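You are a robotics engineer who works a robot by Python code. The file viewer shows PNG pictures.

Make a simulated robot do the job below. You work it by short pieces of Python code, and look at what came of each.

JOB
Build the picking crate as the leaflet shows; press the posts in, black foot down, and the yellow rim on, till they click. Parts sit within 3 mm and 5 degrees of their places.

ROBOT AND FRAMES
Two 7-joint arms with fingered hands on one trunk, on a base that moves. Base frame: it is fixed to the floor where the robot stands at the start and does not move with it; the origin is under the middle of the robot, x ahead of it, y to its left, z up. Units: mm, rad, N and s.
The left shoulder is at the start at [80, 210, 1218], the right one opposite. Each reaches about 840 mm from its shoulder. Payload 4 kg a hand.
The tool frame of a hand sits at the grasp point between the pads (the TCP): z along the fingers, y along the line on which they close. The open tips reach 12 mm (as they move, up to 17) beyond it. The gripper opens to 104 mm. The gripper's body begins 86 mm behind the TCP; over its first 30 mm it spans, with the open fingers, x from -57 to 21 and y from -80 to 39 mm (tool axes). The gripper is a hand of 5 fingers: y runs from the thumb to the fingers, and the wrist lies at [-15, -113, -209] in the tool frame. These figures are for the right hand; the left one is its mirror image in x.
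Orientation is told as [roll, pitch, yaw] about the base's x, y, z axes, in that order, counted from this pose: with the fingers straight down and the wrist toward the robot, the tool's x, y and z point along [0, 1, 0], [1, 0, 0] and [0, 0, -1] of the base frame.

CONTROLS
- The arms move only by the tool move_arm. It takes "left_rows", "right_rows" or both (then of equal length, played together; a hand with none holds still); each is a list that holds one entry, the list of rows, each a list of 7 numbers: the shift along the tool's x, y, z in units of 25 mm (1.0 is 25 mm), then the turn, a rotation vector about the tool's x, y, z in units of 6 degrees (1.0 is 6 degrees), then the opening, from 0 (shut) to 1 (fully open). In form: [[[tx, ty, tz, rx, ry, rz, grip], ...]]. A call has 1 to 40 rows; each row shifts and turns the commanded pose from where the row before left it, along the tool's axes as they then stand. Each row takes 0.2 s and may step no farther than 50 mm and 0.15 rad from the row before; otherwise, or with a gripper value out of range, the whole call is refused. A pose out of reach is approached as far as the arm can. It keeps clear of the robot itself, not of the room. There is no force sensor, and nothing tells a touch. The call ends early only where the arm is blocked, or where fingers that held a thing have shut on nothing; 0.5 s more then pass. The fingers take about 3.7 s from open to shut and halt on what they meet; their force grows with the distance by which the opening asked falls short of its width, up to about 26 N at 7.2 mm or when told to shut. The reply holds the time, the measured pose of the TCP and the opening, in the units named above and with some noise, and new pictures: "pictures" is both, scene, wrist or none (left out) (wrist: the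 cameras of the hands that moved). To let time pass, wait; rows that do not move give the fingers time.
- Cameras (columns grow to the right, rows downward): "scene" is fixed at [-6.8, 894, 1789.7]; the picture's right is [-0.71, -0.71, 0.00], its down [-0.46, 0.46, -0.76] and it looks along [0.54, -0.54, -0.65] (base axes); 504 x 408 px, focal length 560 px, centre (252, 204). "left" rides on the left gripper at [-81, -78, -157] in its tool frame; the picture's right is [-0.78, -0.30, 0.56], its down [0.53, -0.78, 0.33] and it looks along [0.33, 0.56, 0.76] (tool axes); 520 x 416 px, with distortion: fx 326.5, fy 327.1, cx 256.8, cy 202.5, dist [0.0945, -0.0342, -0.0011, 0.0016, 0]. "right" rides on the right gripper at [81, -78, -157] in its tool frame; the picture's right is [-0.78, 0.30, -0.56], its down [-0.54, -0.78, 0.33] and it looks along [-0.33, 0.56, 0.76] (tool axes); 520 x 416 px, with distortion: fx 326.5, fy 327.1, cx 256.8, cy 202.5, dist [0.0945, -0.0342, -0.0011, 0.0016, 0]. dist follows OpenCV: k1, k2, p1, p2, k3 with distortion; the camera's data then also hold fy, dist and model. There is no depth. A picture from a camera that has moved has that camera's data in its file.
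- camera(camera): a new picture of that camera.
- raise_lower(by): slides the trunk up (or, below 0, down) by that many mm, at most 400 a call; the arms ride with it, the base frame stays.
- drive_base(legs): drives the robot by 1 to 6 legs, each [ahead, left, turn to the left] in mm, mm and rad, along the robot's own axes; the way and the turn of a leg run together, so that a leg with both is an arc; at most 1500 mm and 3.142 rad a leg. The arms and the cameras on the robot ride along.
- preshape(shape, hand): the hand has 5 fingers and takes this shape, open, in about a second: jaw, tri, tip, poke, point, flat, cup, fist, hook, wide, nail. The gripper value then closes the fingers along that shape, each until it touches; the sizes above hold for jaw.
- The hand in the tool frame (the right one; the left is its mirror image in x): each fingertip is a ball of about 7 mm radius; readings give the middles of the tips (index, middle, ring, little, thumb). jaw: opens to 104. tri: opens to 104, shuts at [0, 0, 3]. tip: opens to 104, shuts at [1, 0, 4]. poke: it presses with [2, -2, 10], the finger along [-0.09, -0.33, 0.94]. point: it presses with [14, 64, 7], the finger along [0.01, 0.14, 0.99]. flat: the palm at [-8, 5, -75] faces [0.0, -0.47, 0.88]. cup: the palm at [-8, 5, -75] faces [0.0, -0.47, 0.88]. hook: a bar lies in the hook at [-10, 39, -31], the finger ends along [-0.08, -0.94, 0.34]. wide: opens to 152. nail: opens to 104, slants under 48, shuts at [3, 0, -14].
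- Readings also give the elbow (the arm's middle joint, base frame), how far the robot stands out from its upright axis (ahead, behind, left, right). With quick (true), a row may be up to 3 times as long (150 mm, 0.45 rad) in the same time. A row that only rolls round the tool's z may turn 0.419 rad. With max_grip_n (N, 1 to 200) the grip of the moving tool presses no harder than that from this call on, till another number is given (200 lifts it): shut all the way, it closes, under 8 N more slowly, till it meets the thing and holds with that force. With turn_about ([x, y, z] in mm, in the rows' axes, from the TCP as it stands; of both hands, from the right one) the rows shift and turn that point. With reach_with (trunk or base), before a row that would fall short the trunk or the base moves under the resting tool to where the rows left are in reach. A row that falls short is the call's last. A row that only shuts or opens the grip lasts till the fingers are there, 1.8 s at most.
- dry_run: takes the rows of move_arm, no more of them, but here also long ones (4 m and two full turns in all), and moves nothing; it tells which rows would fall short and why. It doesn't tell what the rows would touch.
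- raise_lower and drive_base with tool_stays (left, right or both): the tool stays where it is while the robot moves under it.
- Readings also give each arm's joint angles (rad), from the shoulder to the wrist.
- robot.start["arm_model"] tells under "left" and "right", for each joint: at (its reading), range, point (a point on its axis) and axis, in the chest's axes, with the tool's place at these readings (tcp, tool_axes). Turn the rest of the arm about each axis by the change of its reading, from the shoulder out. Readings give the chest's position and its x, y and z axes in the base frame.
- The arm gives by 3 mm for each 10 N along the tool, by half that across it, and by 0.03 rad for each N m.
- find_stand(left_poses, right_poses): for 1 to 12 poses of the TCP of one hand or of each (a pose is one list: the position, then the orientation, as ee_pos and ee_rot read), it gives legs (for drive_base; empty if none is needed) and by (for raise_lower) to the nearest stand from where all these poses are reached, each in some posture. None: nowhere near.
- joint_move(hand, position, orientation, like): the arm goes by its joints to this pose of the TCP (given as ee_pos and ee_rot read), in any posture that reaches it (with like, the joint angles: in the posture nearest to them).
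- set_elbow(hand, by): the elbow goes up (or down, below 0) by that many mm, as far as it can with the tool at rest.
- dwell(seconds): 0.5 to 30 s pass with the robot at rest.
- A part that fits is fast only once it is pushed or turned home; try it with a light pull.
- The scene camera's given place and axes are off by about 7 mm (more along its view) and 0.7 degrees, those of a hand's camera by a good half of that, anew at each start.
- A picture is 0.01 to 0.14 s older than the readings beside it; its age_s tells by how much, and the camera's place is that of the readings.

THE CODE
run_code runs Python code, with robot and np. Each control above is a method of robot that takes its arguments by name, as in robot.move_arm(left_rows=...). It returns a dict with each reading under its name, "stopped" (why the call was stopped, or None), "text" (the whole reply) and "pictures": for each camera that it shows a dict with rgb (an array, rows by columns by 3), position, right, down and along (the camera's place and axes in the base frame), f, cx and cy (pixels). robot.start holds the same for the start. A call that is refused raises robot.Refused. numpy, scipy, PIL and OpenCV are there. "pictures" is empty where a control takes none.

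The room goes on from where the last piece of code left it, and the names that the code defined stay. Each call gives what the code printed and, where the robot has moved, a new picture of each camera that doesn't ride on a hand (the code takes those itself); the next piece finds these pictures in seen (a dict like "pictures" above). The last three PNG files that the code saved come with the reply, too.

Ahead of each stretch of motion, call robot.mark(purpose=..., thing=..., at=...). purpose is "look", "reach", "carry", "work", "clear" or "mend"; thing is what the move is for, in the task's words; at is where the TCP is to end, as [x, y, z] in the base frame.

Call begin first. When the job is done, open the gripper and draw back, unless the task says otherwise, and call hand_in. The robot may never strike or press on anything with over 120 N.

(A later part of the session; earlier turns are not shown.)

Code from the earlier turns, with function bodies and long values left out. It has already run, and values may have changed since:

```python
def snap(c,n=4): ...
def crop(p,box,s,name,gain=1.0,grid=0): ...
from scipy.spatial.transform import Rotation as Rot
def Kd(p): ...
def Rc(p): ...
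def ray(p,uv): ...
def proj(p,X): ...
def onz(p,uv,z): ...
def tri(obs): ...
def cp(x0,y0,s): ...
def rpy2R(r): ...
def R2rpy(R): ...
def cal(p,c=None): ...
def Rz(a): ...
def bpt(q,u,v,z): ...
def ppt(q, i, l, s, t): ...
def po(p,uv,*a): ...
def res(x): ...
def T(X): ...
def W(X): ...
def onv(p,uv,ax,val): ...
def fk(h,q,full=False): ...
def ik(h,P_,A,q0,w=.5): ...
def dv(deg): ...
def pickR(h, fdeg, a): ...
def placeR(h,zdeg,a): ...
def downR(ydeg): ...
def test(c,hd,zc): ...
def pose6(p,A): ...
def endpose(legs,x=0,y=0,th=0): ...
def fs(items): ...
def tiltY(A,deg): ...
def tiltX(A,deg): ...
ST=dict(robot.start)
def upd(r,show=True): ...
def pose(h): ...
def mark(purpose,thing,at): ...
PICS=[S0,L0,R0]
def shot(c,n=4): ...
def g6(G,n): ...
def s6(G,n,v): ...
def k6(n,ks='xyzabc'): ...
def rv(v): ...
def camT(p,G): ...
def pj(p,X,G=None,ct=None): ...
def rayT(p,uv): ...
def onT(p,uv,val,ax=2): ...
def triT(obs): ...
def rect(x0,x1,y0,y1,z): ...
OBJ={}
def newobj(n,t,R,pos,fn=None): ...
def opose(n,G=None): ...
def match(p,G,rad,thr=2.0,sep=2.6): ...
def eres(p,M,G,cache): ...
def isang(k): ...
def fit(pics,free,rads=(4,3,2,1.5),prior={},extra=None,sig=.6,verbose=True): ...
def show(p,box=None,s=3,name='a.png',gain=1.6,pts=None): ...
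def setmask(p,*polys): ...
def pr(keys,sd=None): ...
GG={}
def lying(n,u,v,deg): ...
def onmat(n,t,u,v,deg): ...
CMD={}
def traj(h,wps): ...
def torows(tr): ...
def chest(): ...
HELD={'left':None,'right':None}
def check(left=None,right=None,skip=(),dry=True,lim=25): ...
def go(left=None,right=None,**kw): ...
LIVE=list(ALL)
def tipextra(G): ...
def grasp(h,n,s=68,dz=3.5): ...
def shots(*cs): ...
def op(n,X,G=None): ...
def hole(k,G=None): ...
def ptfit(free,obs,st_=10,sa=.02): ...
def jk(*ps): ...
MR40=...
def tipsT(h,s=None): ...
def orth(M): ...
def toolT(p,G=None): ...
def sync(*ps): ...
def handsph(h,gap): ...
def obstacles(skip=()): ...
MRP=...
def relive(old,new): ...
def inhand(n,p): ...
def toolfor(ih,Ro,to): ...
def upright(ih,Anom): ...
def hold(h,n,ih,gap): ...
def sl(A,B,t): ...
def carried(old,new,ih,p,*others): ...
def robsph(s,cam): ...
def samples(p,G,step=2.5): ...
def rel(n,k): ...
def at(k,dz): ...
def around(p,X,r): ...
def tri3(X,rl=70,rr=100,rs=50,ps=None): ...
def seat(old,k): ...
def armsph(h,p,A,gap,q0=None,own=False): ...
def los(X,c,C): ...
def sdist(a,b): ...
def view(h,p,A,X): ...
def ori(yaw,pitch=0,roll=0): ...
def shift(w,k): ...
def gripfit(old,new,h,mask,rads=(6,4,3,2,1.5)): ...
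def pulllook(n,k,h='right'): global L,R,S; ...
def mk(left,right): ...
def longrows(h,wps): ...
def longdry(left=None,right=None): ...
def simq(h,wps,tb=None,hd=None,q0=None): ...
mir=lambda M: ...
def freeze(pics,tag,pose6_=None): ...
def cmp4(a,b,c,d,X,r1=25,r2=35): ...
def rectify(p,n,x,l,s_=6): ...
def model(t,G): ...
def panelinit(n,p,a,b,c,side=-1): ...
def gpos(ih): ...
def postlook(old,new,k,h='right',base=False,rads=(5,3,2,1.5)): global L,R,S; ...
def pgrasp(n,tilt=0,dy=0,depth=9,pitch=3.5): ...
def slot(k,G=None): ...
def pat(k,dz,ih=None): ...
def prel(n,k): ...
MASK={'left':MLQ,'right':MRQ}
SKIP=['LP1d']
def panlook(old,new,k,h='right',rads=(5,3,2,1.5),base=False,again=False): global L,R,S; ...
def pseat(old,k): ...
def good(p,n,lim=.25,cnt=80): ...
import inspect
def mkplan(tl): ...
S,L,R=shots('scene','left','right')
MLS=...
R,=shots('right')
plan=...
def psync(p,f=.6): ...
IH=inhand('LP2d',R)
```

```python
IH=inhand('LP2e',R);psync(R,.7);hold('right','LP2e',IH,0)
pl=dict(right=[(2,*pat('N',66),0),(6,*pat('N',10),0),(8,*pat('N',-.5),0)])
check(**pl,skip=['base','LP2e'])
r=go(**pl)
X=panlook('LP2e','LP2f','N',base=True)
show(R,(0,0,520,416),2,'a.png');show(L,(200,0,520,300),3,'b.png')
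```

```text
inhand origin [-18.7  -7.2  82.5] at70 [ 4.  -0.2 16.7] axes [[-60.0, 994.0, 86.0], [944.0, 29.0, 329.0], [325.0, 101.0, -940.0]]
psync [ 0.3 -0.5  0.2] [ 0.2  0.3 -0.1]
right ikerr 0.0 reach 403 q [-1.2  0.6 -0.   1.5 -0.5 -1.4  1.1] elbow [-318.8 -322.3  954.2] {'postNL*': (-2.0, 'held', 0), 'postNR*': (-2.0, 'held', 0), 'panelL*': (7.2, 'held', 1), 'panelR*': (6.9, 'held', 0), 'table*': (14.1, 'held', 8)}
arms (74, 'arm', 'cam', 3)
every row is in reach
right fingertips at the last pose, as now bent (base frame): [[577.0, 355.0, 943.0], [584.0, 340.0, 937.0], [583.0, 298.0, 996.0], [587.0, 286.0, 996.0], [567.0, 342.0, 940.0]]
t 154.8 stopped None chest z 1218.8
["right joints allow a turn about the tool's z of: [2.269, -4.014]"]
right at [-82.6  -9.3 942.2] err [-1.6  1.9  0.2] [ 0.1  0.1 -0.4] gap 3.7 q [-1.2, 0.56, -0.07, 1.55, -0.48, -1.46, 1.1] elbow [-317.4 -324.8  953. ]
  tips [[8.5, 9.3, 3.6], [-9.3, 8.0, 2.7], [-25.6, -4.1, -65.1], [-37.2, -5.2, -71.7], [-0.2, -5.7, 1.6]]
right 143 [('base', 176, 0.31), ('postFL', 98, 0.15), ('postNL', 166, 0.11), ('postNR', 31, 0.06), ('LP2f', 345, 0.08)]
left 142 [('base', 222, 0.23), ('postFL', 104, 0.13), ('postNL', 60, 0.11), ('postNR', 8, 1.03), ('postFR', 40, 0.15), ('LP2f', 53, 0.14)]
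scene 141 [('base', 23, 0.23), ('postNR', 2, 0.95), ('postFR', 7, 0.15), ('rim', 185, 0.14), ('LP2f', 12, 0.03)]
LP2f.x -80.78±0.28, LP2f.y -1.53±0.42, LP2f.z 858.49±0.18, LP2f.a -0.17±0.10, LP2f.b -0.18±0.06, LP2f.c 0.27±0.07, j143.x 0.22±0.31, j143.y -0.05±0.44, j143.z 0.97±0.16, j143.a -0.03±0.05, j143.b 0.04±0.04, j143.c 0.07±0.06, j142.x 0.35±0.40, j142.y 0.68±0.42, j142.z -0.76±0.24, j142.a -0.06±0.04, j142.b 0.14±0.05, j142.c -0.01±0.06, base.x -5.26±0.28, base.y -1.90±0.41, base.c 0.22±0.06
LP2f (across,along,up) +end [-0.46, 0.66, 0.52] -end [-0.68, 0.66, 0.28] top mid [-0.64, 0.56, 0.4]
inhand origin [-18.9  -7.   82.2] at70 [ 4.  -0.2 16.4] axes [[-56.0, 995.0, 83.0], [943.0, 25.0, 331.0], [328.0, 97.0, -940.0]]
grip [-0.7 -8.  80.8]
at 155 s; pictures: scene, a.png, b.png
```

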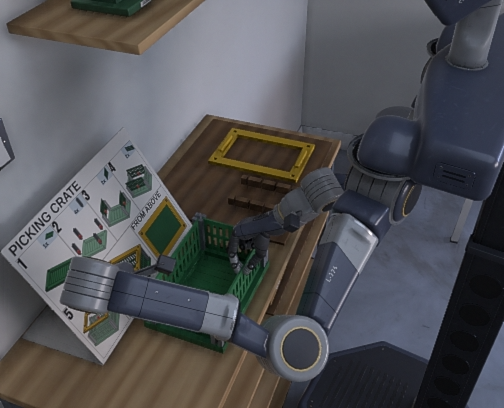

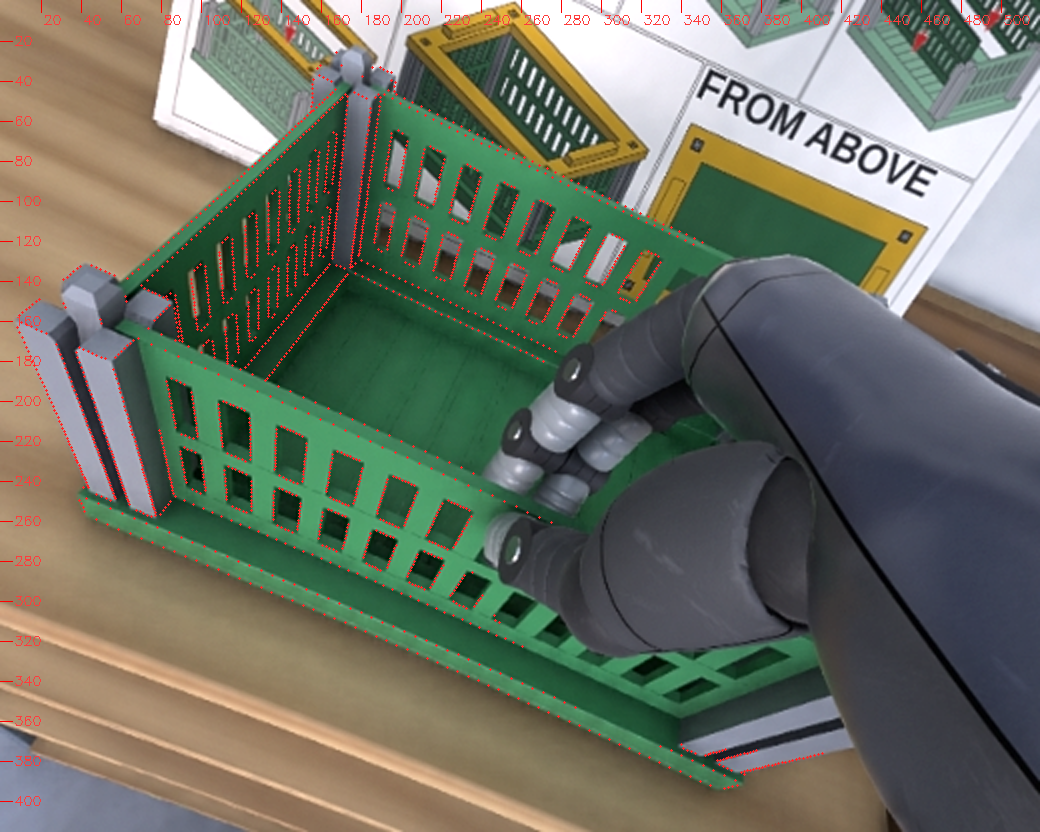

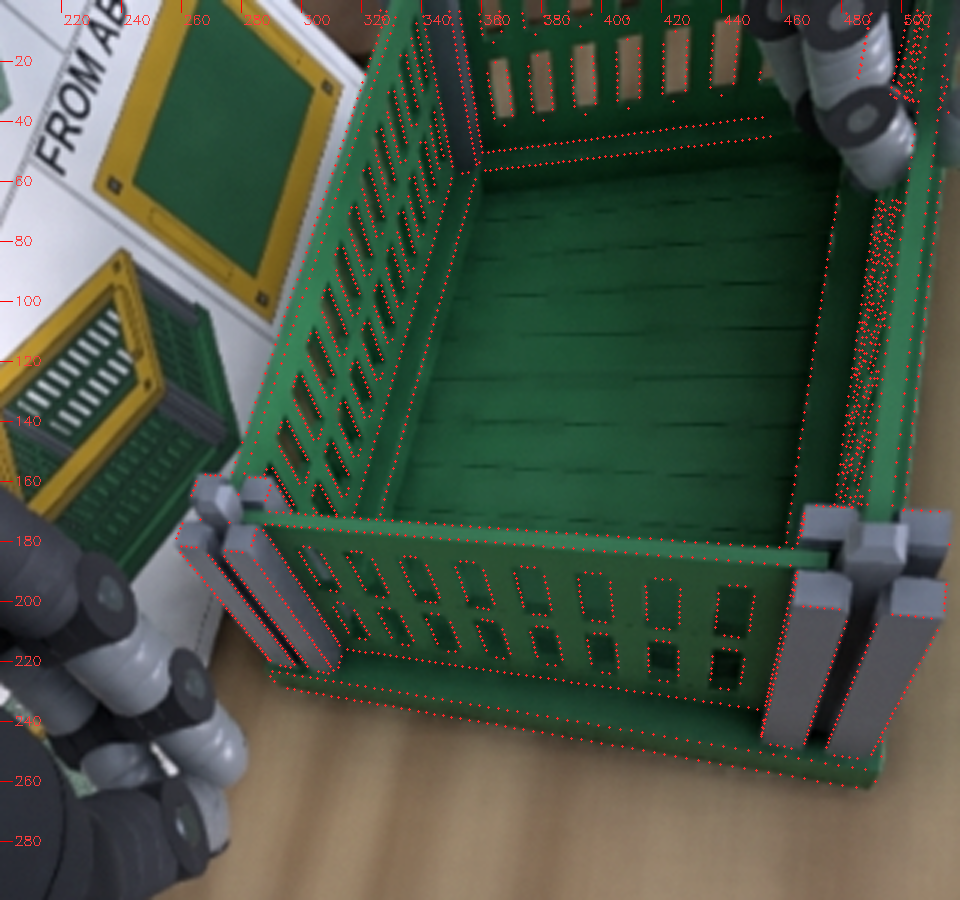

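```python
pseat('LP2f','N');HELD['right']=None;psync(R,.5)
Rr,tr=opose('rim');print(Rr,tr)
bm=GG['hu']+(GG['rm']-GG['rmi'])/2
def rgrasp(n='rim',tipz=7.6,pitch=2):
    Rr,tr=opose(n)
    A=Rr@rv([0,-np.radians(pitch),0])@downR(0)
    return tr+Rr@[-bm,0,-GG['rd']+tipz]-A@[0,0,3.8],A
gp,gA=rgrasp();print(gp,gA)
for nm,tp in(('idx',[9,21,4.3]),('mid',[-8,21,4.4]),('th',[0,-21,3.3])):print(nm,gp+gA@tp-[0,0,GG['zm']])
def rimslot(dz=0,G=None):
    G=G or GG;Rb,tb=opose('base',G);return Rb,tb+[0,0,G['pL']+G['rd']+dz]
def rat(dz,ih=None): return toolfor(ih or IH,*rimslot(dz))
ihr=(gA.T@Rr,gA.T@(tr-gp))
p0,A0,_=CMD['right']
plan=dict(right=[(1,p0,A0,.18),(3,p0+[0,-3,34],A0,.2),(6,np.array([-70,-110,1010.]),sl(A0,gA,.18),.3),(12,np.array([10,-390,985.]),sl(A0,gA,.65),.45),(17,gp+[-5,15,65],gA,.45),(19,gp+[0,0,30],gA,.45)])
check(**plan,skip=['panelN'])
hp,hA=rat(16,ihr);print(hp,hA)
ext=plan['right']+[(21,gp,gA,0),(23,gp+[0,0,35],gA,0),(27,gp+[-25,25,110],sl(gA,hA,.1),0),(37,np.array([-50,-300,995.]),sl(gA,hA,.7),0),(45,hp+[0,-12,16],hA,0),(47,*rat(0,ihr),0)]
longdry(right=ext)
```

```text
psync [-0.7  0.4  0.6] [ 0.2  0.2 -0.2]
[[-0. -1.  0.]
 [ 1. -0.  0.]
 [ 0.  0.  1.]] [  75.3 -521.7  860.8]
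[  77.  -598.5  860.6] [[-1. -0. -0.]
 [-0.  1.  0.]
 [ 0.  0. -1.]]
idx [  67.5 -577.5    7.8]
mid [  84.5 -577.2    7.7]
th [  77.4 -619.3    7.4]
right ikerr 0.0 reach 567 q [ 0.5  1.1 -0.6  0.5  1.2 -1.8 -1.9] elbow [-187.8 -617.3 1073.1] {'rim': (23.3, 'thumb', 20)}
arms (76, 'arm', 'cam', 3)
every row is in reach
right fingertips at the last pose, as now bent (base frame): [[934.0, -132.0, 889.0], [950.0, -126.0, 889.0], [971.0, -133.0, 957.0], [982.0, -129.0, 962.0], [948.0, -143.0, 889.0]]
[-82.   -2.2 976.9] [[-0.  1.  0.]
 [ 1.  0.  0.]
 [ 0.  0. -1.]]
every row is in reach
right fingertips at the last pose, as now bent (base frame): [[574.0, 362.0, 958.0], [580.0, 346.0, 958.0], [572.0, 326.0, 1026.0], [576.0, 315.0, 1031.0], [563.0, 349.0, 958.0]]
at 155 s; pictures: scene
```

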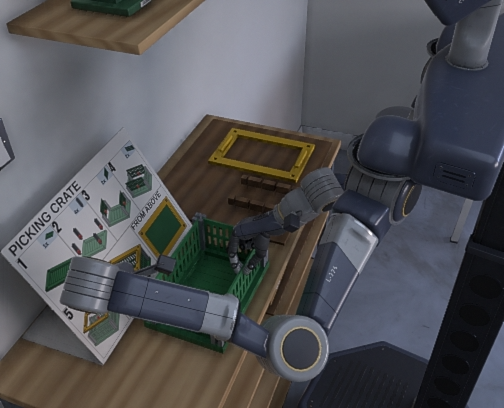

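```python
print([j['range'] for j in robot.start['arm_model']['right']['joints']] if 'joints' in robot.start['arm_model']['right'] else robot.start['arm_model']['right'])
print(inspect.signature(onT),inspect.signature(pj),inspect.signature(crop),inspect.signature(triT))
print(onT(S,(320,130),0),onT(S,(341,140),841),onT(S,(207,115),841))
show(S,(180,60,400,240),4,'a.png')
show(PICS[131],(200,35,370,135),6,'b.png')
```

```text
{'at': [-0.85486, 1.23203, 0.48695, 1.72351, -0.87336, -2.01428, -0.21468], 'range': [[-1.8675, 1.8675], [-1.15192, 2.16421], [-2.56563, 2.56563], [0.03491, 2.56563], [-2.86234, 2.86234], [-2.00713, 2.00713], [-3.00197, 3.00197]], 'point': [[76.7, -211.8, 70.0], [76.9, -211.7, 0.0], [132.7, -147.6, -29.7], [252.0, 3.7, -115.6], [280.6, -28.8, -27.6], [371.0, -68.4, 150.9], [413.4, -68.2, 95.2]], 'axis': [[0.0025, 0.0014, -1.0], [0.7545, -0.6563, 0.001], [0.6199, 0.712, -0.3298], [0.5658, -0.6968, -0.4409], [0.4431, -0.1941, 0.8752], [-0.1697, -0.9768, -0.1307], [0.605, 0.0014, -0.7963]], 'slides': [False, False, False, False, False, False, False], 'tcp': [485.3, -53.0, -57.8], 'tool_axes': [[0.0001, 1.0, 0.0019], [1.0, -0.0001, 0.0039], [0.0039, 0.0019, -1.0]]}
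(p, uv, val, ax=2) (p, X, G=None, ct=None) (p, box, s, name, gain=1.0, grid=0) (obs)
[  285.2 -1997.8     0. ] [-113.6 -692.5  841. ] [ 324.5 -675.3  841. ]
at 155 s; pictures: a.png, b.png
```

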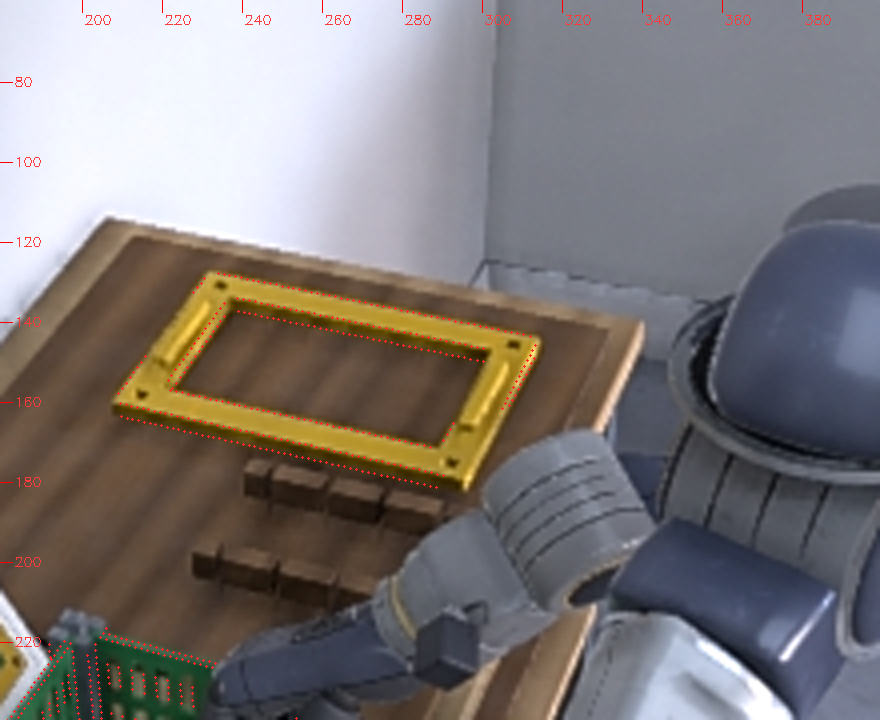

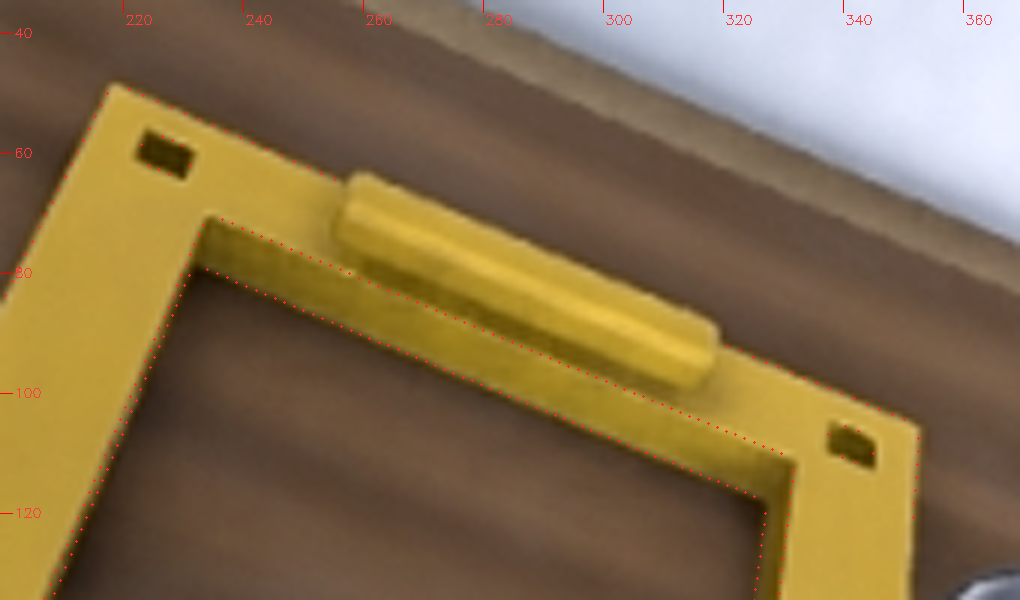

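```python
mark('clear','second long panel',p0+[0,-3,34]);go(right=plan['right'][:2])
mark('reach','yellow rim',gp);r=go(right=shift(plan['right'][2:],3))
S,L,R=shots('scene','left','right')
for q in(S,L,R):q['skip']=list(SKIP)
setmask(L,MLS);setmask(R,MR40)
fr=k6('rim','xyc')+jk(R)
fit([R],jk(R),rads=(7,5,3,2),verbose=False)
sd=fit([R,S,PICS[129]],fr+jk(PICS[129]),rads=(3,2,1.5));pr(fr,sd)
show(R,(0,0,520,416),2,'a.png')
```

```text
t 156.7 stopped None chest z 1218.7
["right joints allow a turn about the tool's z of: [2.443, -4.189]"]
right at [-83.7 -11.9 974.5] err [-2.3  2.1 -1.8] [ 0.   0.  -0.3] gap 20.7 q [-1.2, 0.62, -0.06, 1.59, -0.46, -1.55, 1.05] elbow [-309.2 -310.2  962.7]
  tips [[9.0, 16.8, 4.0], [-9.5, 16.7, 3.5], [-25.0, -6.4, -55.2], [-36.8, -8.4, -63.0], [-0.1, -18.3, 2.9]]
t 160.6 stopped None chest z 1217.5
["right joints allow a turn about the tool's z of: [4.538, -0.524]"]
right at [  76.6 -597.5  890.2] err [-0.4  1.  -0.4] [ 0.1  0.  -0.1] gap 45.8 q [0.5, 1.09, -0.42, 0.58, 1.02, -1.88, -1.88] elbow [-185.  -606.7 1062.3]
  tips [[9.1, 28.7, 3.9], [-7.7, 30.5, 3.7], [-25.0, -6.4, -55.2], [-35.4, -9.6, -61.3], [0.2, -30.7, 3.1]]
right 146 [('rim', 351, 0.1)]
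scene 144 [('base', 29, 0.28), ('postNR', 7, 0.2), ('postFR', 7, 0.12), ('rim', 182, 0.14)]
right 129 [('rim', 198, 0.09), ('LP2', 315, 0.09)]
rim.x 75.35±0.16, rim.y -521.65±0.13, rim.c 91.23±0.05, j146.x -0.16±0.29, j146.y -1.42±0.17, j146.z 0.82±0.30, j146.a 0.00±0.06, j146.b 0.11±0.05, j146.c -0.04±0.05
at 161 s; pictures: scene, a.png
```

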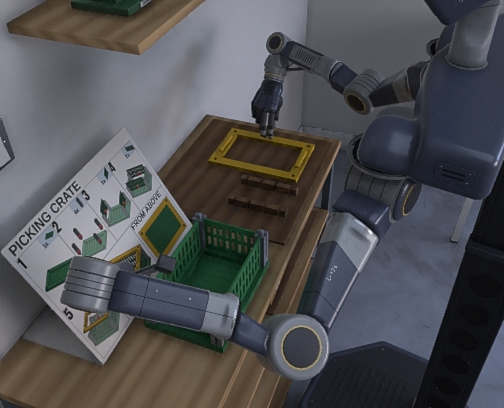

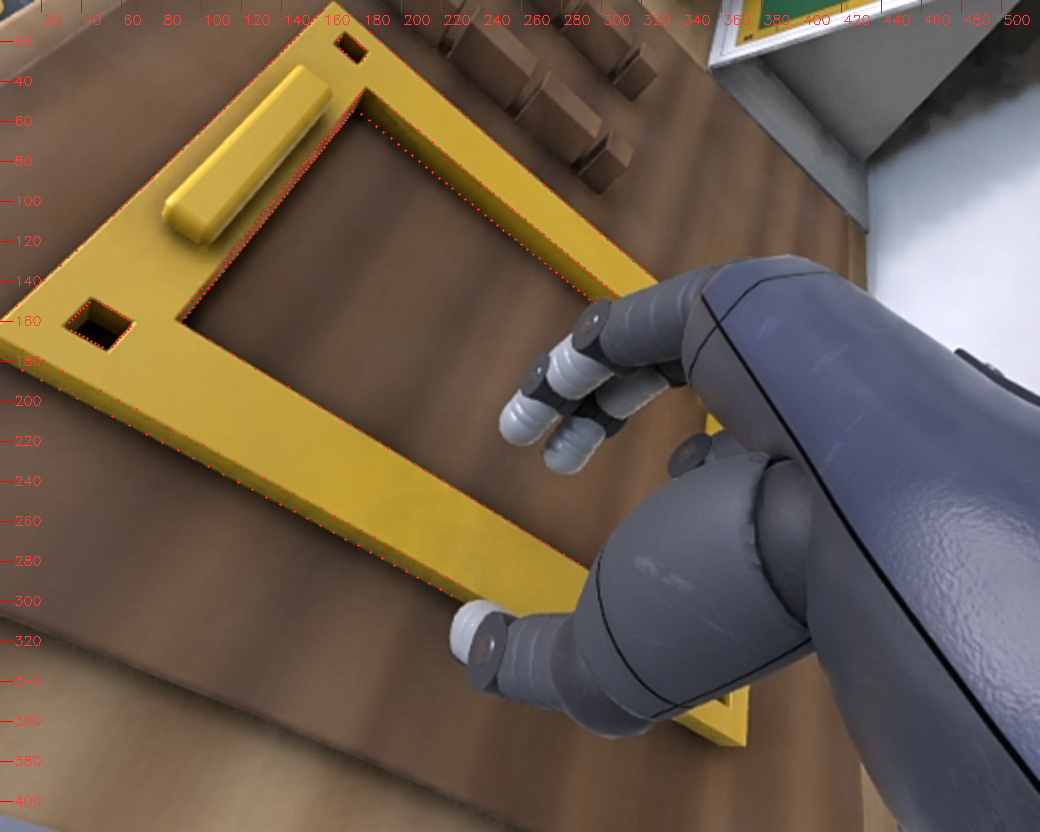

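```python
psync(R,.8)
gp,gA=rgrasp(tipz=7.2)
r=go(right=[(2,gp+[0,0,10],gA,.42),(4,gp,gA,.38),(5,gp,gA,0)],max_grip_n=20)
R,=shots('right');R['skip']=list(SKIP);setmask(R,MRP)
R_,t_=opose('rim');newobj('rimb','rim',R_,t_);relive('rim','rimb');R['objs']=list(LIVE)
for k in 'xyzabc':GG[jk(R)['xyzabc'.index(k)]]=GG['j146.'+k]
sd=fit([R],k6('rimb'),rads=(6,4,3,2,1.5));pr(k6('rimb'),sd)
IH=inhand('rimb',R)
def tipsin(n,p):
    t,A=toolT(p);Ro,to=opose(n);X=(np.array(ST[p['cam']+'_fingertips'])[[0,1,4]]@A.T+t-to)@Ro;print('tips in',n,X.round(1).tolist());return X
tipsin('rimb',R)
show(R,(0,0,520,416),2,'a.png')
```

```text
psync [0.3 0.6 0.2] [0.1 0.1 0. ]
t 163.4 stopped None chest z 1218.8
["right joints allow a turn about the tool's z of: [4.363, -0.349]"]
right at [  78.6 -599.1  862.6] err [ 1.6 -0.7  2.4] [-0.1 -0.  -0.1] gap 21.6 q [0.48, 1.07, -0.43, 0.51, 1.0, -1.82, -1.94] elbow [-182.  -604.5 1055.6]
  tips [[8.5, 16.4, 3.6], [-9.3, 17.1, 3.0], [-24.6, -6.6, -60.8], [-36.4, -7.0, -67.4], [0.8, -18.4, 2.6]]
right 147 [('rimb', 361, 0.13)]
rimb.x 74.56±0.06, rimb.y -524.73±0.11, rimb.z 860.51±0.16, rimb.a 0.08±0.07, rimb.b 0.01±0.07, rimb.c -0.10±0.04
inhand origin [ 0.3 75.2  3.5] at70 [  0.6  77.4 -66.5] axes [[-1.0, 1000.0, 31.0], [1000.0, 1.0, 3.0], [3.0, 31.0, -1000.0]]
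tips in rimb [[-58.8, 8.1, -1.9], [-58.1, -9.7, -1.3], [-93.6, 0.4, -2.0]]
at 163 s; pictures: scene, a.png
```

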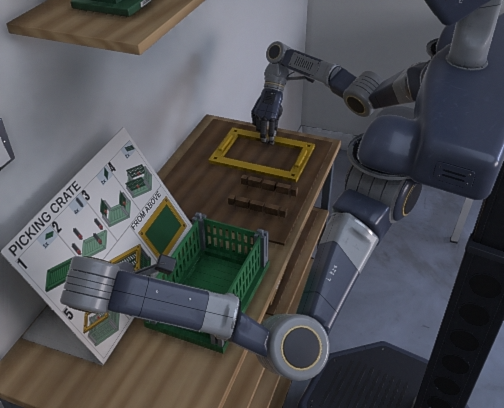

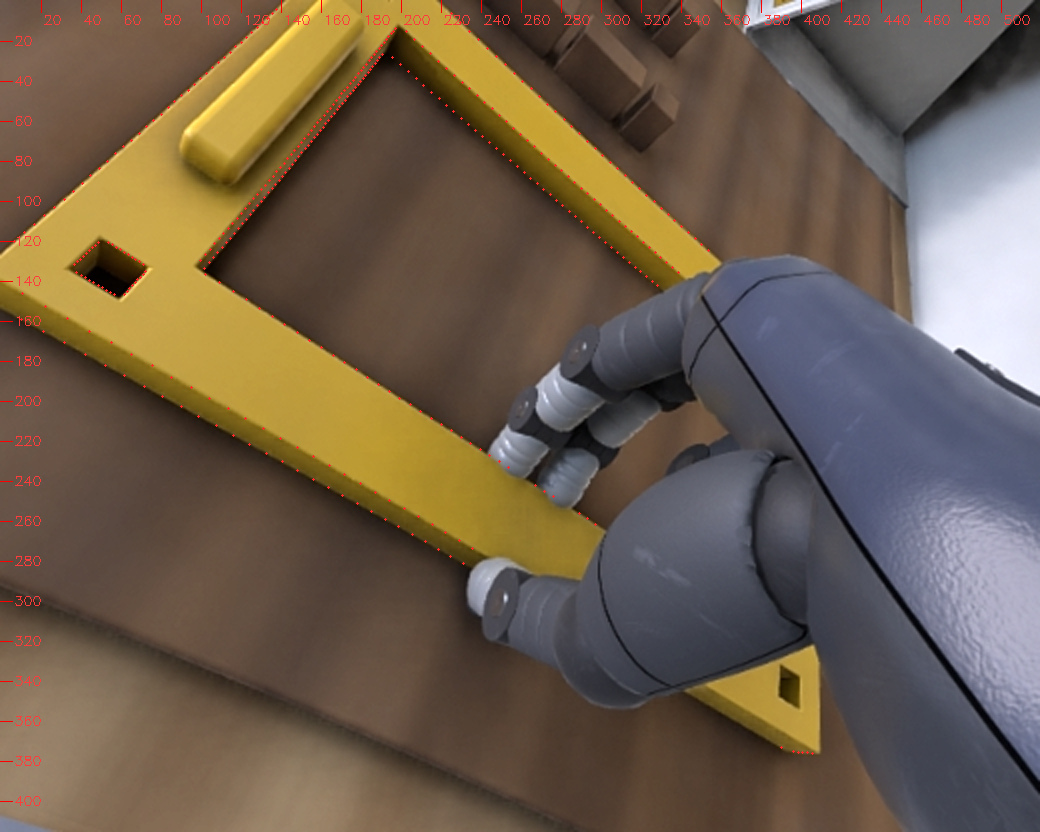

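```python
p0,A0,_=CMD['right']
mark('reach','yellow rim',p0-[0,0,1]);
r=go(right=[(1,p0,A0,.3),(2,p0-[0,0,3.2],A0,.3),(3,p0-[0,0,3.2],A0,0)],max_grip_n=25)
Rp=R
R,=shots('right');R['skip']=list(SKIP);setmask(R,MRP)
R_,t_=opose('rimb');newobj('rimc','rim',R_,t_);relive('rimb','rimc');R['objs']=list(LIVE)
for k in 'xyzabc':GG[jk(R)['xyzabc'.index(k)]]=GG['j146.'+k]
sd=fit([R],k6('rimc'),rads=(6,4,3,2,1.5));pr(k6('rimc'),sd)
IH=inhand('rimc',R);tipsin('rimc',R)
show(R,(0,0,520,416),2,'a.png')
```

```text
t 165.7 stopped None chest z 1217.6
["right joints allow a turn about the tool's z of: [4.363, -0.349]"]
right at [  78.6 -600.1  860.6] err [ 1.6 -1.7  3.6] [-0.6 -0.2 -0.1] gap 19.9 q [0.48, 1.07, -0.43, 0.51, 1.0, -1.81, -1.94] elbow [-182.  -604.5 1055.6]
  tips [[9.0, 16.2, 4.2], [-8.8, 16.8, 3.0], [-24.8, -8.0, -60.1], [-36.0, -8.2, -65.8], [-0.5, -20.5, 2.7]]
right 148 [('rimc', 365, 0.12)]
rimc.x 73.75±0.06, rimc.y -526.72±0.10, rimc.z 860.98±0.16, rimc.a 0.05±0.07, rimc.b -0.04±0.07, rimc.c 0.25±0.04
inhand origin [ 1.  74.4  2.3] at70 [  1.   76.  -67.6] axes [[4.0, 1000.0, 23.0], [1000.0, -4.0, 1.0], [1.0, 23.0, -1000.0]]
tips in rimc [[-58.1, 8.3, -3.2], [-57.6, -9.5, -2.0], [-94.9, -1.1, -2.5]]
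at 166 s; pictures: scene, a.png
```

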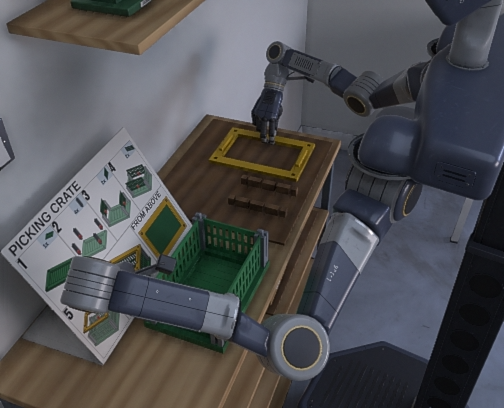

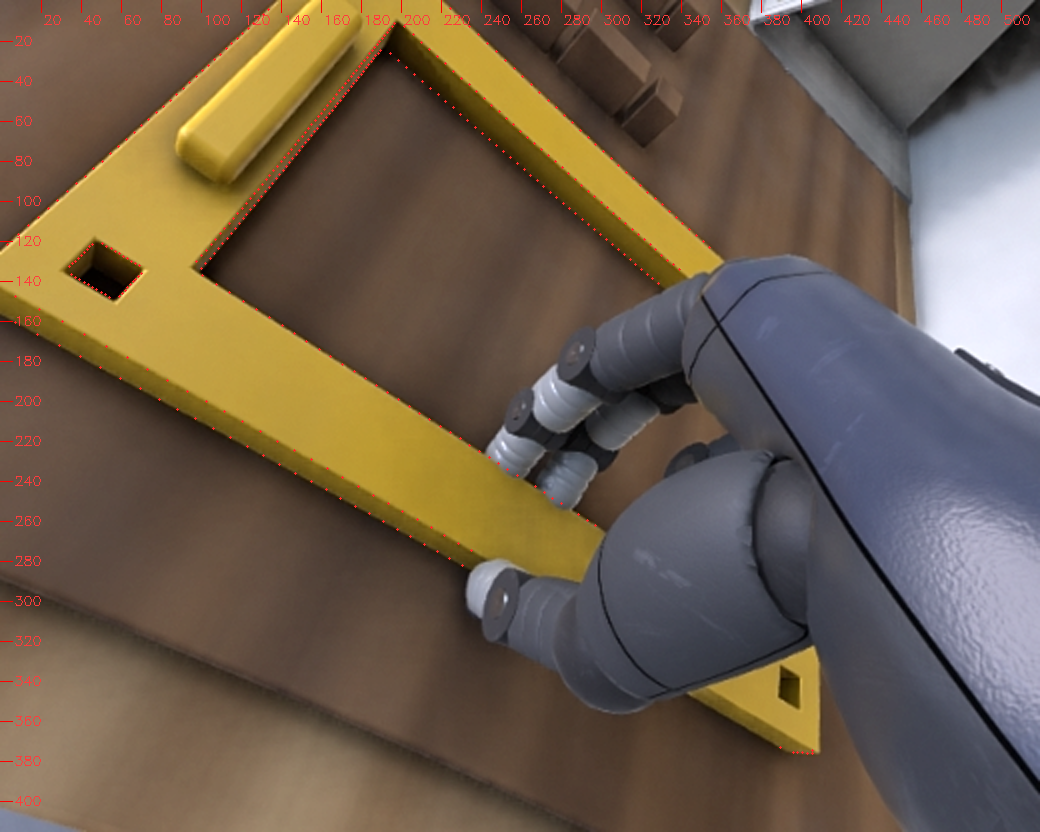

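```python
import copy
print(OBJ['rim'].keys(),GG['rim.z'] if 'rim.z' in GG else None)
sd=fit([R],k6('rimc')+['rd','rm','rmi','rh'],rads=(4,3,2,1.5));pr(k6('rimc')+['rd','rm','rmi','rh'],sd)
IH=inhand('rimc',R);tipsin('rimc',R)
show(R,(0,100,260,320),4,'a.png')
```

```text
dict_keys(['t', 'R', 'fn']) 0.0
right 148 [('rimc', 368, 0.12)]
rimc.x 73.66±0.09, rimc.y -527.18±0.22, rimc.z 861.43±0.27, rimc.a 0.03±0.11, rimc.b -0.03±0.08, rimc.c 0.25±0.04, rd 11.67±0.13, rm 14.89±0.08, rmi 11.91±0.06, rh 5.34±0.05
inhand origin [ 1.1 73.9  1.9] at70 [  1.1  75.5 -68.1] axes [[4.0, 1000.0, 23.0], [1000.0, -4.0, 1.0], [1.0, 23.0, -1000.0]]
tips in rimc [[-57.6, 8.2, -3.6], [-57.1, -9.6, -2.4], [-94.4, -1.2, -3.0]]
at 166 s; pictures: a.png
```

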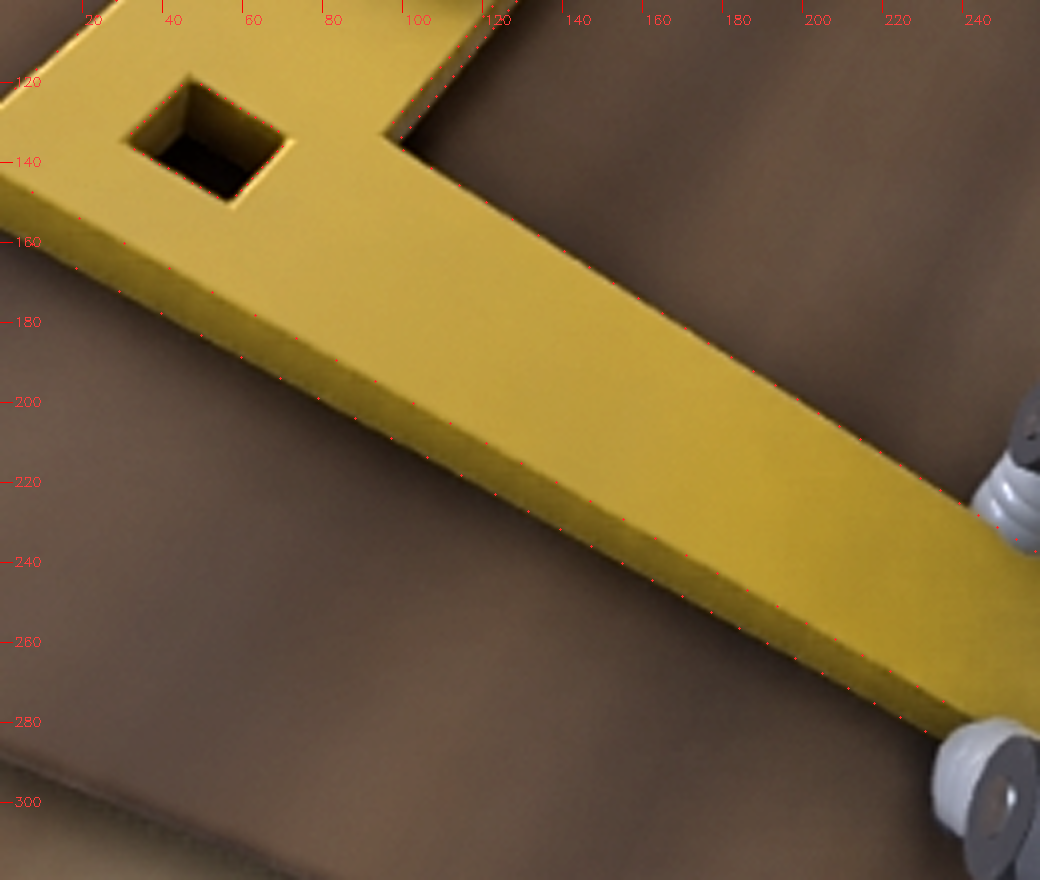

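```python
p0,A0,_=CMD['right']
mark('carry','yellow rim',rat(0)[0])
r=go(right=[(1,p0+[0,0,7],A0,0),(3,p0+[-2,2,24],A0,0)])
def rimlook(old,new,rads=(8,6,4,3,2,1.5),crate=False,base=False,again=False):
    global S,L,R
    if not again:
        S,L,R=shots('scene','left','right');carried(old,new,IH,R,S,L,R)
        for q in(S,L,R):q['skip']=list(SKIP)
        setmask(L,MASK['left']);setmask(R,MASK['right'])
    fit([R],k6(new),rads=rads,verbose=False)
    if crate:
        fit([R],k6(new)+jk(R),rads=(4,3,2),verbose=False)
        fr=k6(new)+jk(R,L)+(k6('base','xyc') if base else []);sd=fit([R,L,S],fr,rads=(3,2,1.5))
    else:
        fr=k6(new);sd=fit([R],fr,rads=(2,1.5))
    pr(fr,sd);tipsin(new,R)
    Rs,ts=rimslot();Hs=np.array([[a*GG['hu'],b*GG['hv'],-GG['rd']] for a,b in((1,1),(-1,1),(1,-1),(-1,-1))])
    X=(op(new,Hs)-ts)@Rs-Hs
    if crate:print('holes FL NL FR NR',X.round(2).tolist())
    else:print('hole z',op(new,Hs)[:,2].round(1))
    return X
MASK['right']=MRP
rimlook('rimc','rimd');ih=inhand('rimd',R)
show(R,(0,0,520,416),2,'a.png')
```

```text
t 166.9 stopped None chest z 1216.7
["right joints allow a turn about the tool's z of: [4.538, -0.524]"]
right at [  76.  -597.3  880.4] err [ 1.  -0.9 -0.6] [-0.4 -0.1 -0.1] gap 19.5 q [0.5, 1.06, -0.42, 0.59, 1.0, -1.86, -1.89] elbow [-186.7 -605.  1056.4]
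  tips [[9.0, 16.2, 4.2], [-9.3, 16.4, 4.1], [-24.6, -4.3, -66.2], [-37.0, -4.8, -71.2], [-2.5, -19.4, 2.3]]
right 151 [('rimd', 249, 0.2)]
rimd.x 70.75±0.07, rimd.y -524.27±0.15, rimd.z 882.93±0.23, rimd.a 1.17±0.10, rimd.b 0.72±0.11, rimd.c 2.28±0.05
tips in rimd [[-57.2, 8.3, -3.8], [-57.8, -10.0, -3.5], [-93.3, -1.6, -1.8]]
hole z [874.3 870.3 872.2 868.2]
inhand origin [ 3.2 73.7  0.6] at70 [  2.4  73.9 -69.4] axes [[44.0, 999.0, 2.0], [999.0, -44.0, -12.0], [-12.0, 2.0, -1000.0]]
at 167 s; pictures: scene, a.png
```

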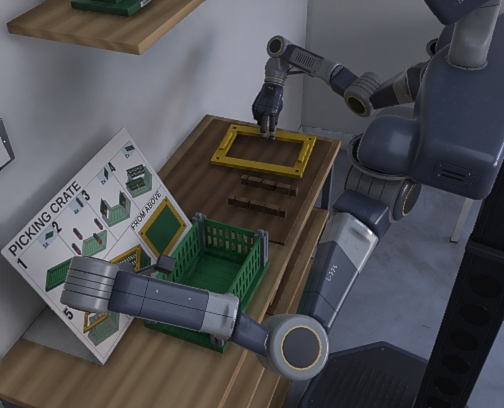

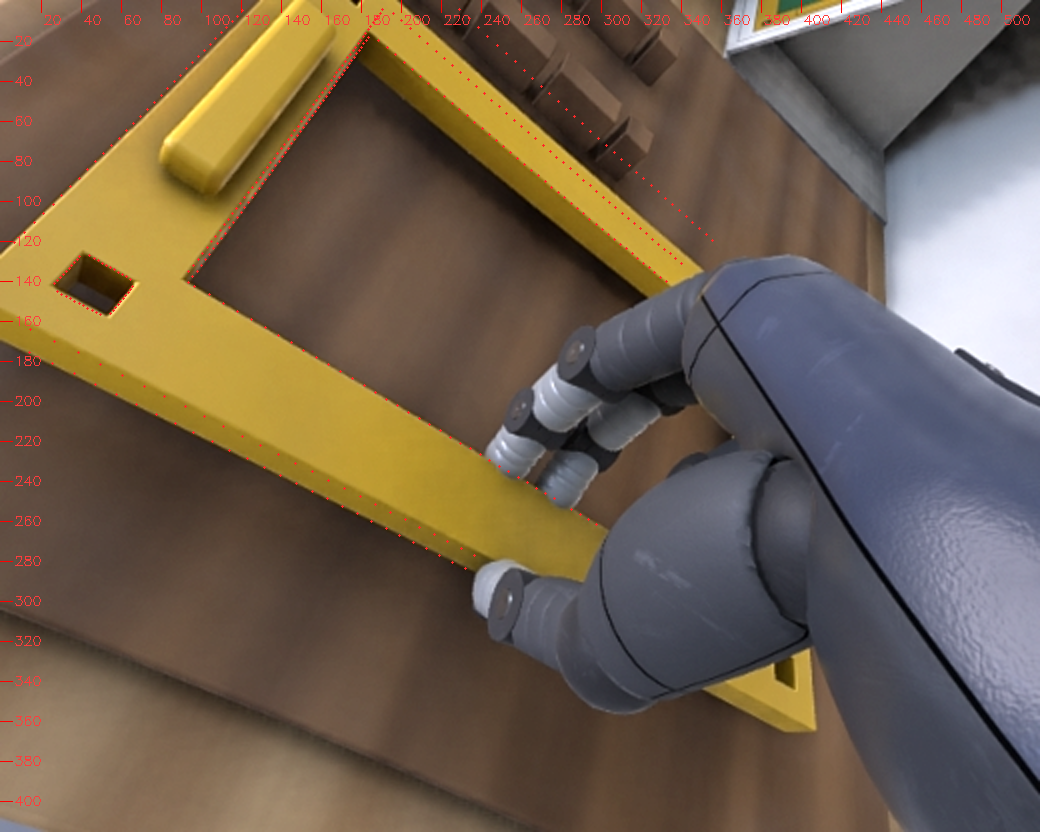

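```python
def sagih(ih,deg):
    c=np.array([0,0,3.]);Q=rv([np.radians(deg),0,0]);return (Q@ih[0],c+Q@(ih[1]-c))
cur='rimd'
for i,d in enumerate((3,6,9)):
    n='rimd%d'%i;carried(cur,n,sagih(IH,d),R,S,L,R);cur=n
    fit([R],k6(n),rads=(8,6,4,3,2),verbose=False);sd=fit([R],k6(n),rads=(2,1.5));inhand(n,R);tipsin(n,R)
    Hs=np.array([[a*90,b*130,-GG['rd']] for a,b in((1,1),(-1,1),(1,-1),(-1,-1))]);print(op(n,Hs)[:,2])
show(R,(0,0,520,416),2,'a.png');show(S,(180,80,340,200),6,'b.png')
```

```text
right 151 [('rimd0', 308, 0.08)]
inhand origin [ 4.  74.3  7.1] at70 [  2.8  80.5 -62.6] axes [[55.0, 995.0, 88.0], [998.0, -54.0, -22.0], [-17.0, 89.0, -996.0]]
tips in rimd0 [[-57.8, 8.2, -2.3], [-58.6, -10.1, -1.9], [-94.0, -1.3, -3.4]]
[861.9 872.6 856.9 867.7]
right 151 [('rimd1', 308, 0.08)]
inhand origin [ 4.  74.3  7.1] at70 [  2.8  80.5 -62.6] axes [[55.0, 995.0, 88.0], [998.0, -54.0, -22.0], [-17.0, 89.0, -996.0]]
tips in rimd1 [[-57.8, 8.2, -2.3], [-58.6, -10.1, -1.9], [-94.0, -1.3, -3.4]]
[861.9 872.6 856.9 867.7]
right 151 [('rimd2', 216, 0.24)]
inhand origin [ 6.1 75.6 15.4] at70 [  4.1  87.3 -53.6] axes [[80.0, 983.0, 165.0], [996.0, -74.0, -41.0], [-29.0, 167.0, -985.0]]
tips in rimd2 [[-60.0, 7.8, 1.0], [-61.3, -10.5, 1.7], [-96.3, -1.0, -2.8]]
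[849.2 873.8 839.5 864.1]
at 167 s; pictures: a.png, b.png
```

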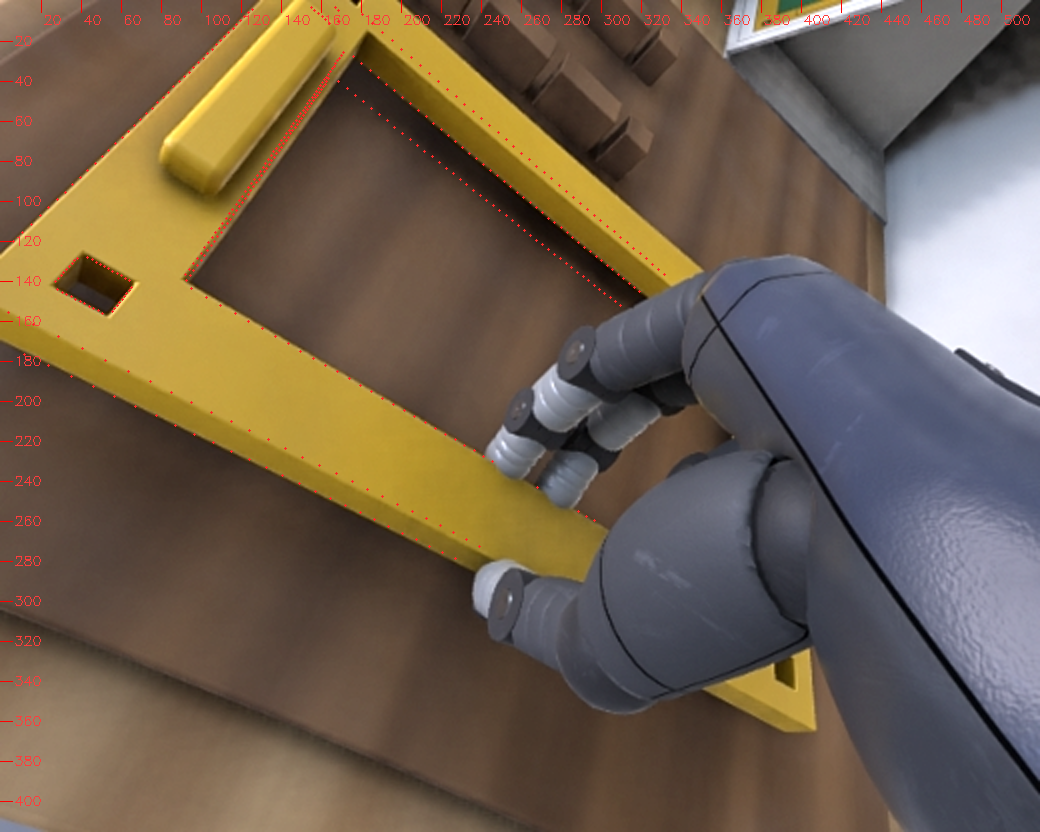

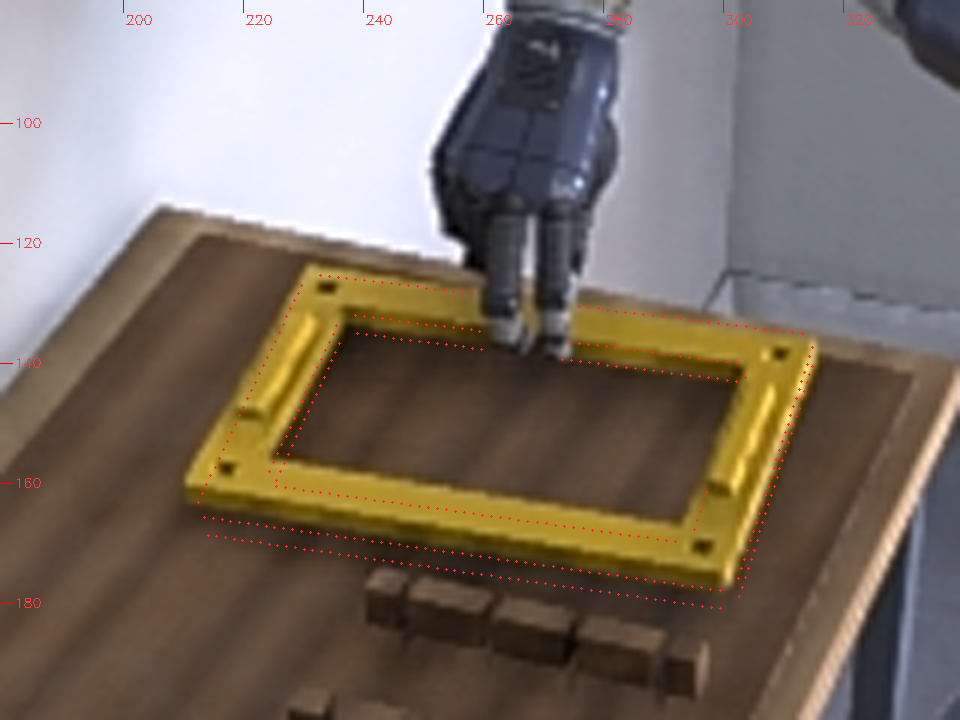

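```python
relive('rimd2','rimd1')
for q in(S,L,R):q['objs']=list(LIVE)
IH=inhand('rimd1',R)
r=robot.dwell(seconds=1.0);upd(r)
rimlook('rimd1','rime',rads=(5,3,2));ih=inhand('rime',R)
show(R,(0,0,520,416),2,'a.png')
```

```text
inhand origin [ 4.  74.3  7.1] at70 [  2.8  80.5 -62.6] axes [[55.0, 995.0, 88.0], [998.0, -54.0, -22.0], [-17.0, 89.0, -996.0]]
t 167.9 stopped None
left T [  26.   205.5 1009.3] gap 0.0 q [1.42, 1.19, -0.92, 1.15, 1.6, -1.83, -1.01] elbow [-266.7  231.8 1092.2]
right T [  75.9 -597.4  880.4] gap 19.5 q [0.5, 1.06, -0.42, 0.59, 1.0, -1.86, -1.89] elbow [-186.7 -605.  1056.4]
right 154 [('rime', 329, 0.1)]
rime.x 70.92±0.07, rime.y -523.59±0.13, rime.z 876.59±0.19, rime.a 0.05±0.07, rime.b 0.09±0.07, rime.c -1.03±0.04
tips in rime [[-57.9, 8.3, -2.4], [-58.4, -10.0, -1.9], [-93.8, -0.5, -2.9]]
hole z [862.9 871.7 858.2 867. ]
inhand origin [ 2.9 74.3  7. ] at70 [  1.5  80.5 -62.7] axes [[38.0, 995.0, 87.0], [999.0, -36.0, -23.0], [-20.0, 88.0, -996.0]]
at 168 s; pictures: scene, a.png
```

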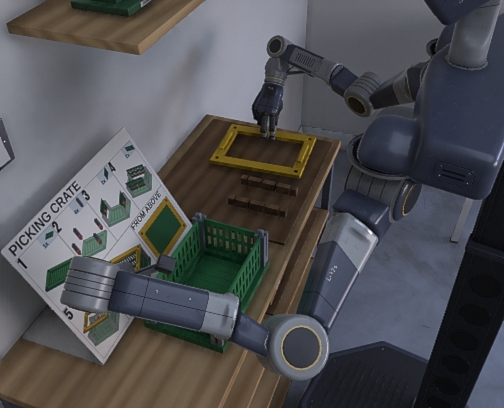

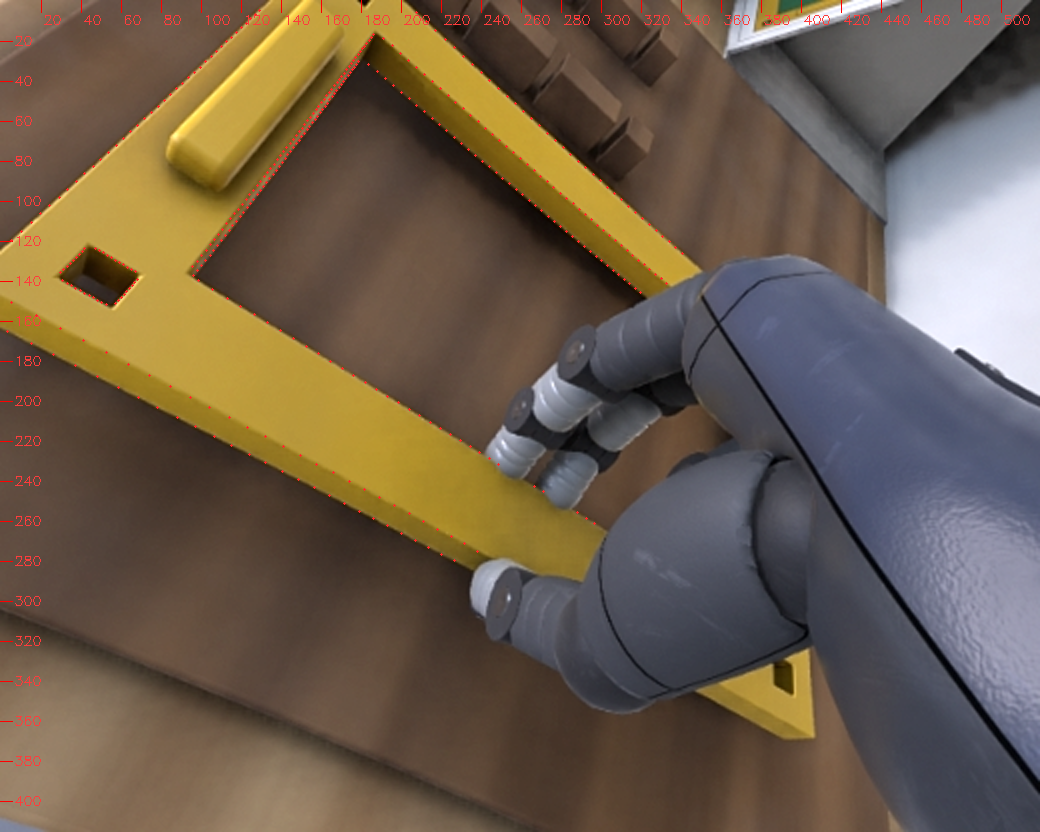

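```python
IH=ih;psync(R,.5);hold('right','rime',IH,20)
def ss(t,a,b):
    x=np.clip((t-a)/(b-a),0,1);return x*x*(3-2*x)
R0,c0=opose('rime');Rs,ts=rimslot(19)
y0=np.arctan2(R0[1,0],R0[0,0]);y1=np.arctan2(Rs[1,0],Rs[0,0]);Tl=Rz(-y0)@R0
N=32;wps=[]
for i in range(1,N+1):
    c=c0.copy()
    c[0]+=(ts[0]-c0[0])*ss(i,0,18)
    c[1]+=30*ss(i,0,10)+(ts[1]-c0[1]-30)*ss(i,4,31)
    c[2]+=(ts[2]+18-c0[2])*ss(i,0,14)-18*ss(i,26,32)
    Ro=Rz(y0+(y1-y0)*ss(i,2,27))@sl(Tl,np.eye(3),ss(i,0,10))
    wps.append((i,*toolfor(IH,Ro,c),0))
plan=dict(right=wps);check(**plan,skip=['rime'],lim=45)
```

```text
psync [ 0.3 -1.6  0.5] [-0.4 -0.1 -0.1]
right ikerr 0.0 reach 565 q [-0.7  1.4 -1.5  1.2  0.7 -1.7  1.7] elbow [-129.4 -297.9 1176.5] {'table*': (12.9, 'held', 0), 'table': (26.2, 'thumb', 0), 'mat*': (7.2, 'held', 0), 'mat': (20.5, 'thumb', 0), 'rack*': (32.4, 'held', 5), 'panelR*': (19.0, 'held', 32), 'postNR*': (10.5, 'held', 32), 'postFR*': (10.5, 'held', 32), 'panelN*': (19.0, 'held', 32), 'panelF*': (19.0, 'held', 32), 'postNR': (30.8, 'thumb', 23), 'panelR': (41.5, 'finger', 23), 'panelN': (23.9, 'thumb', 32), 'postFL*': (10.5, 'held', 32), 'postNL*': (10.5, 'held', 32), 'panelL*': (19.0, 'held', 32)}
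arms (26, 'arm', 'wrist', 31)
every row is in reach
right fingertips at the last pose, as now bent (base frame): [[583.0, 367.0, 979.0], [590.0, 349.0, 979.0], [570.0, 327.0, 1047.0], [572.0, 315.0, 1052.0], [553.0, 345.0, 978.0]]
at 168 s; pictures: scene
```

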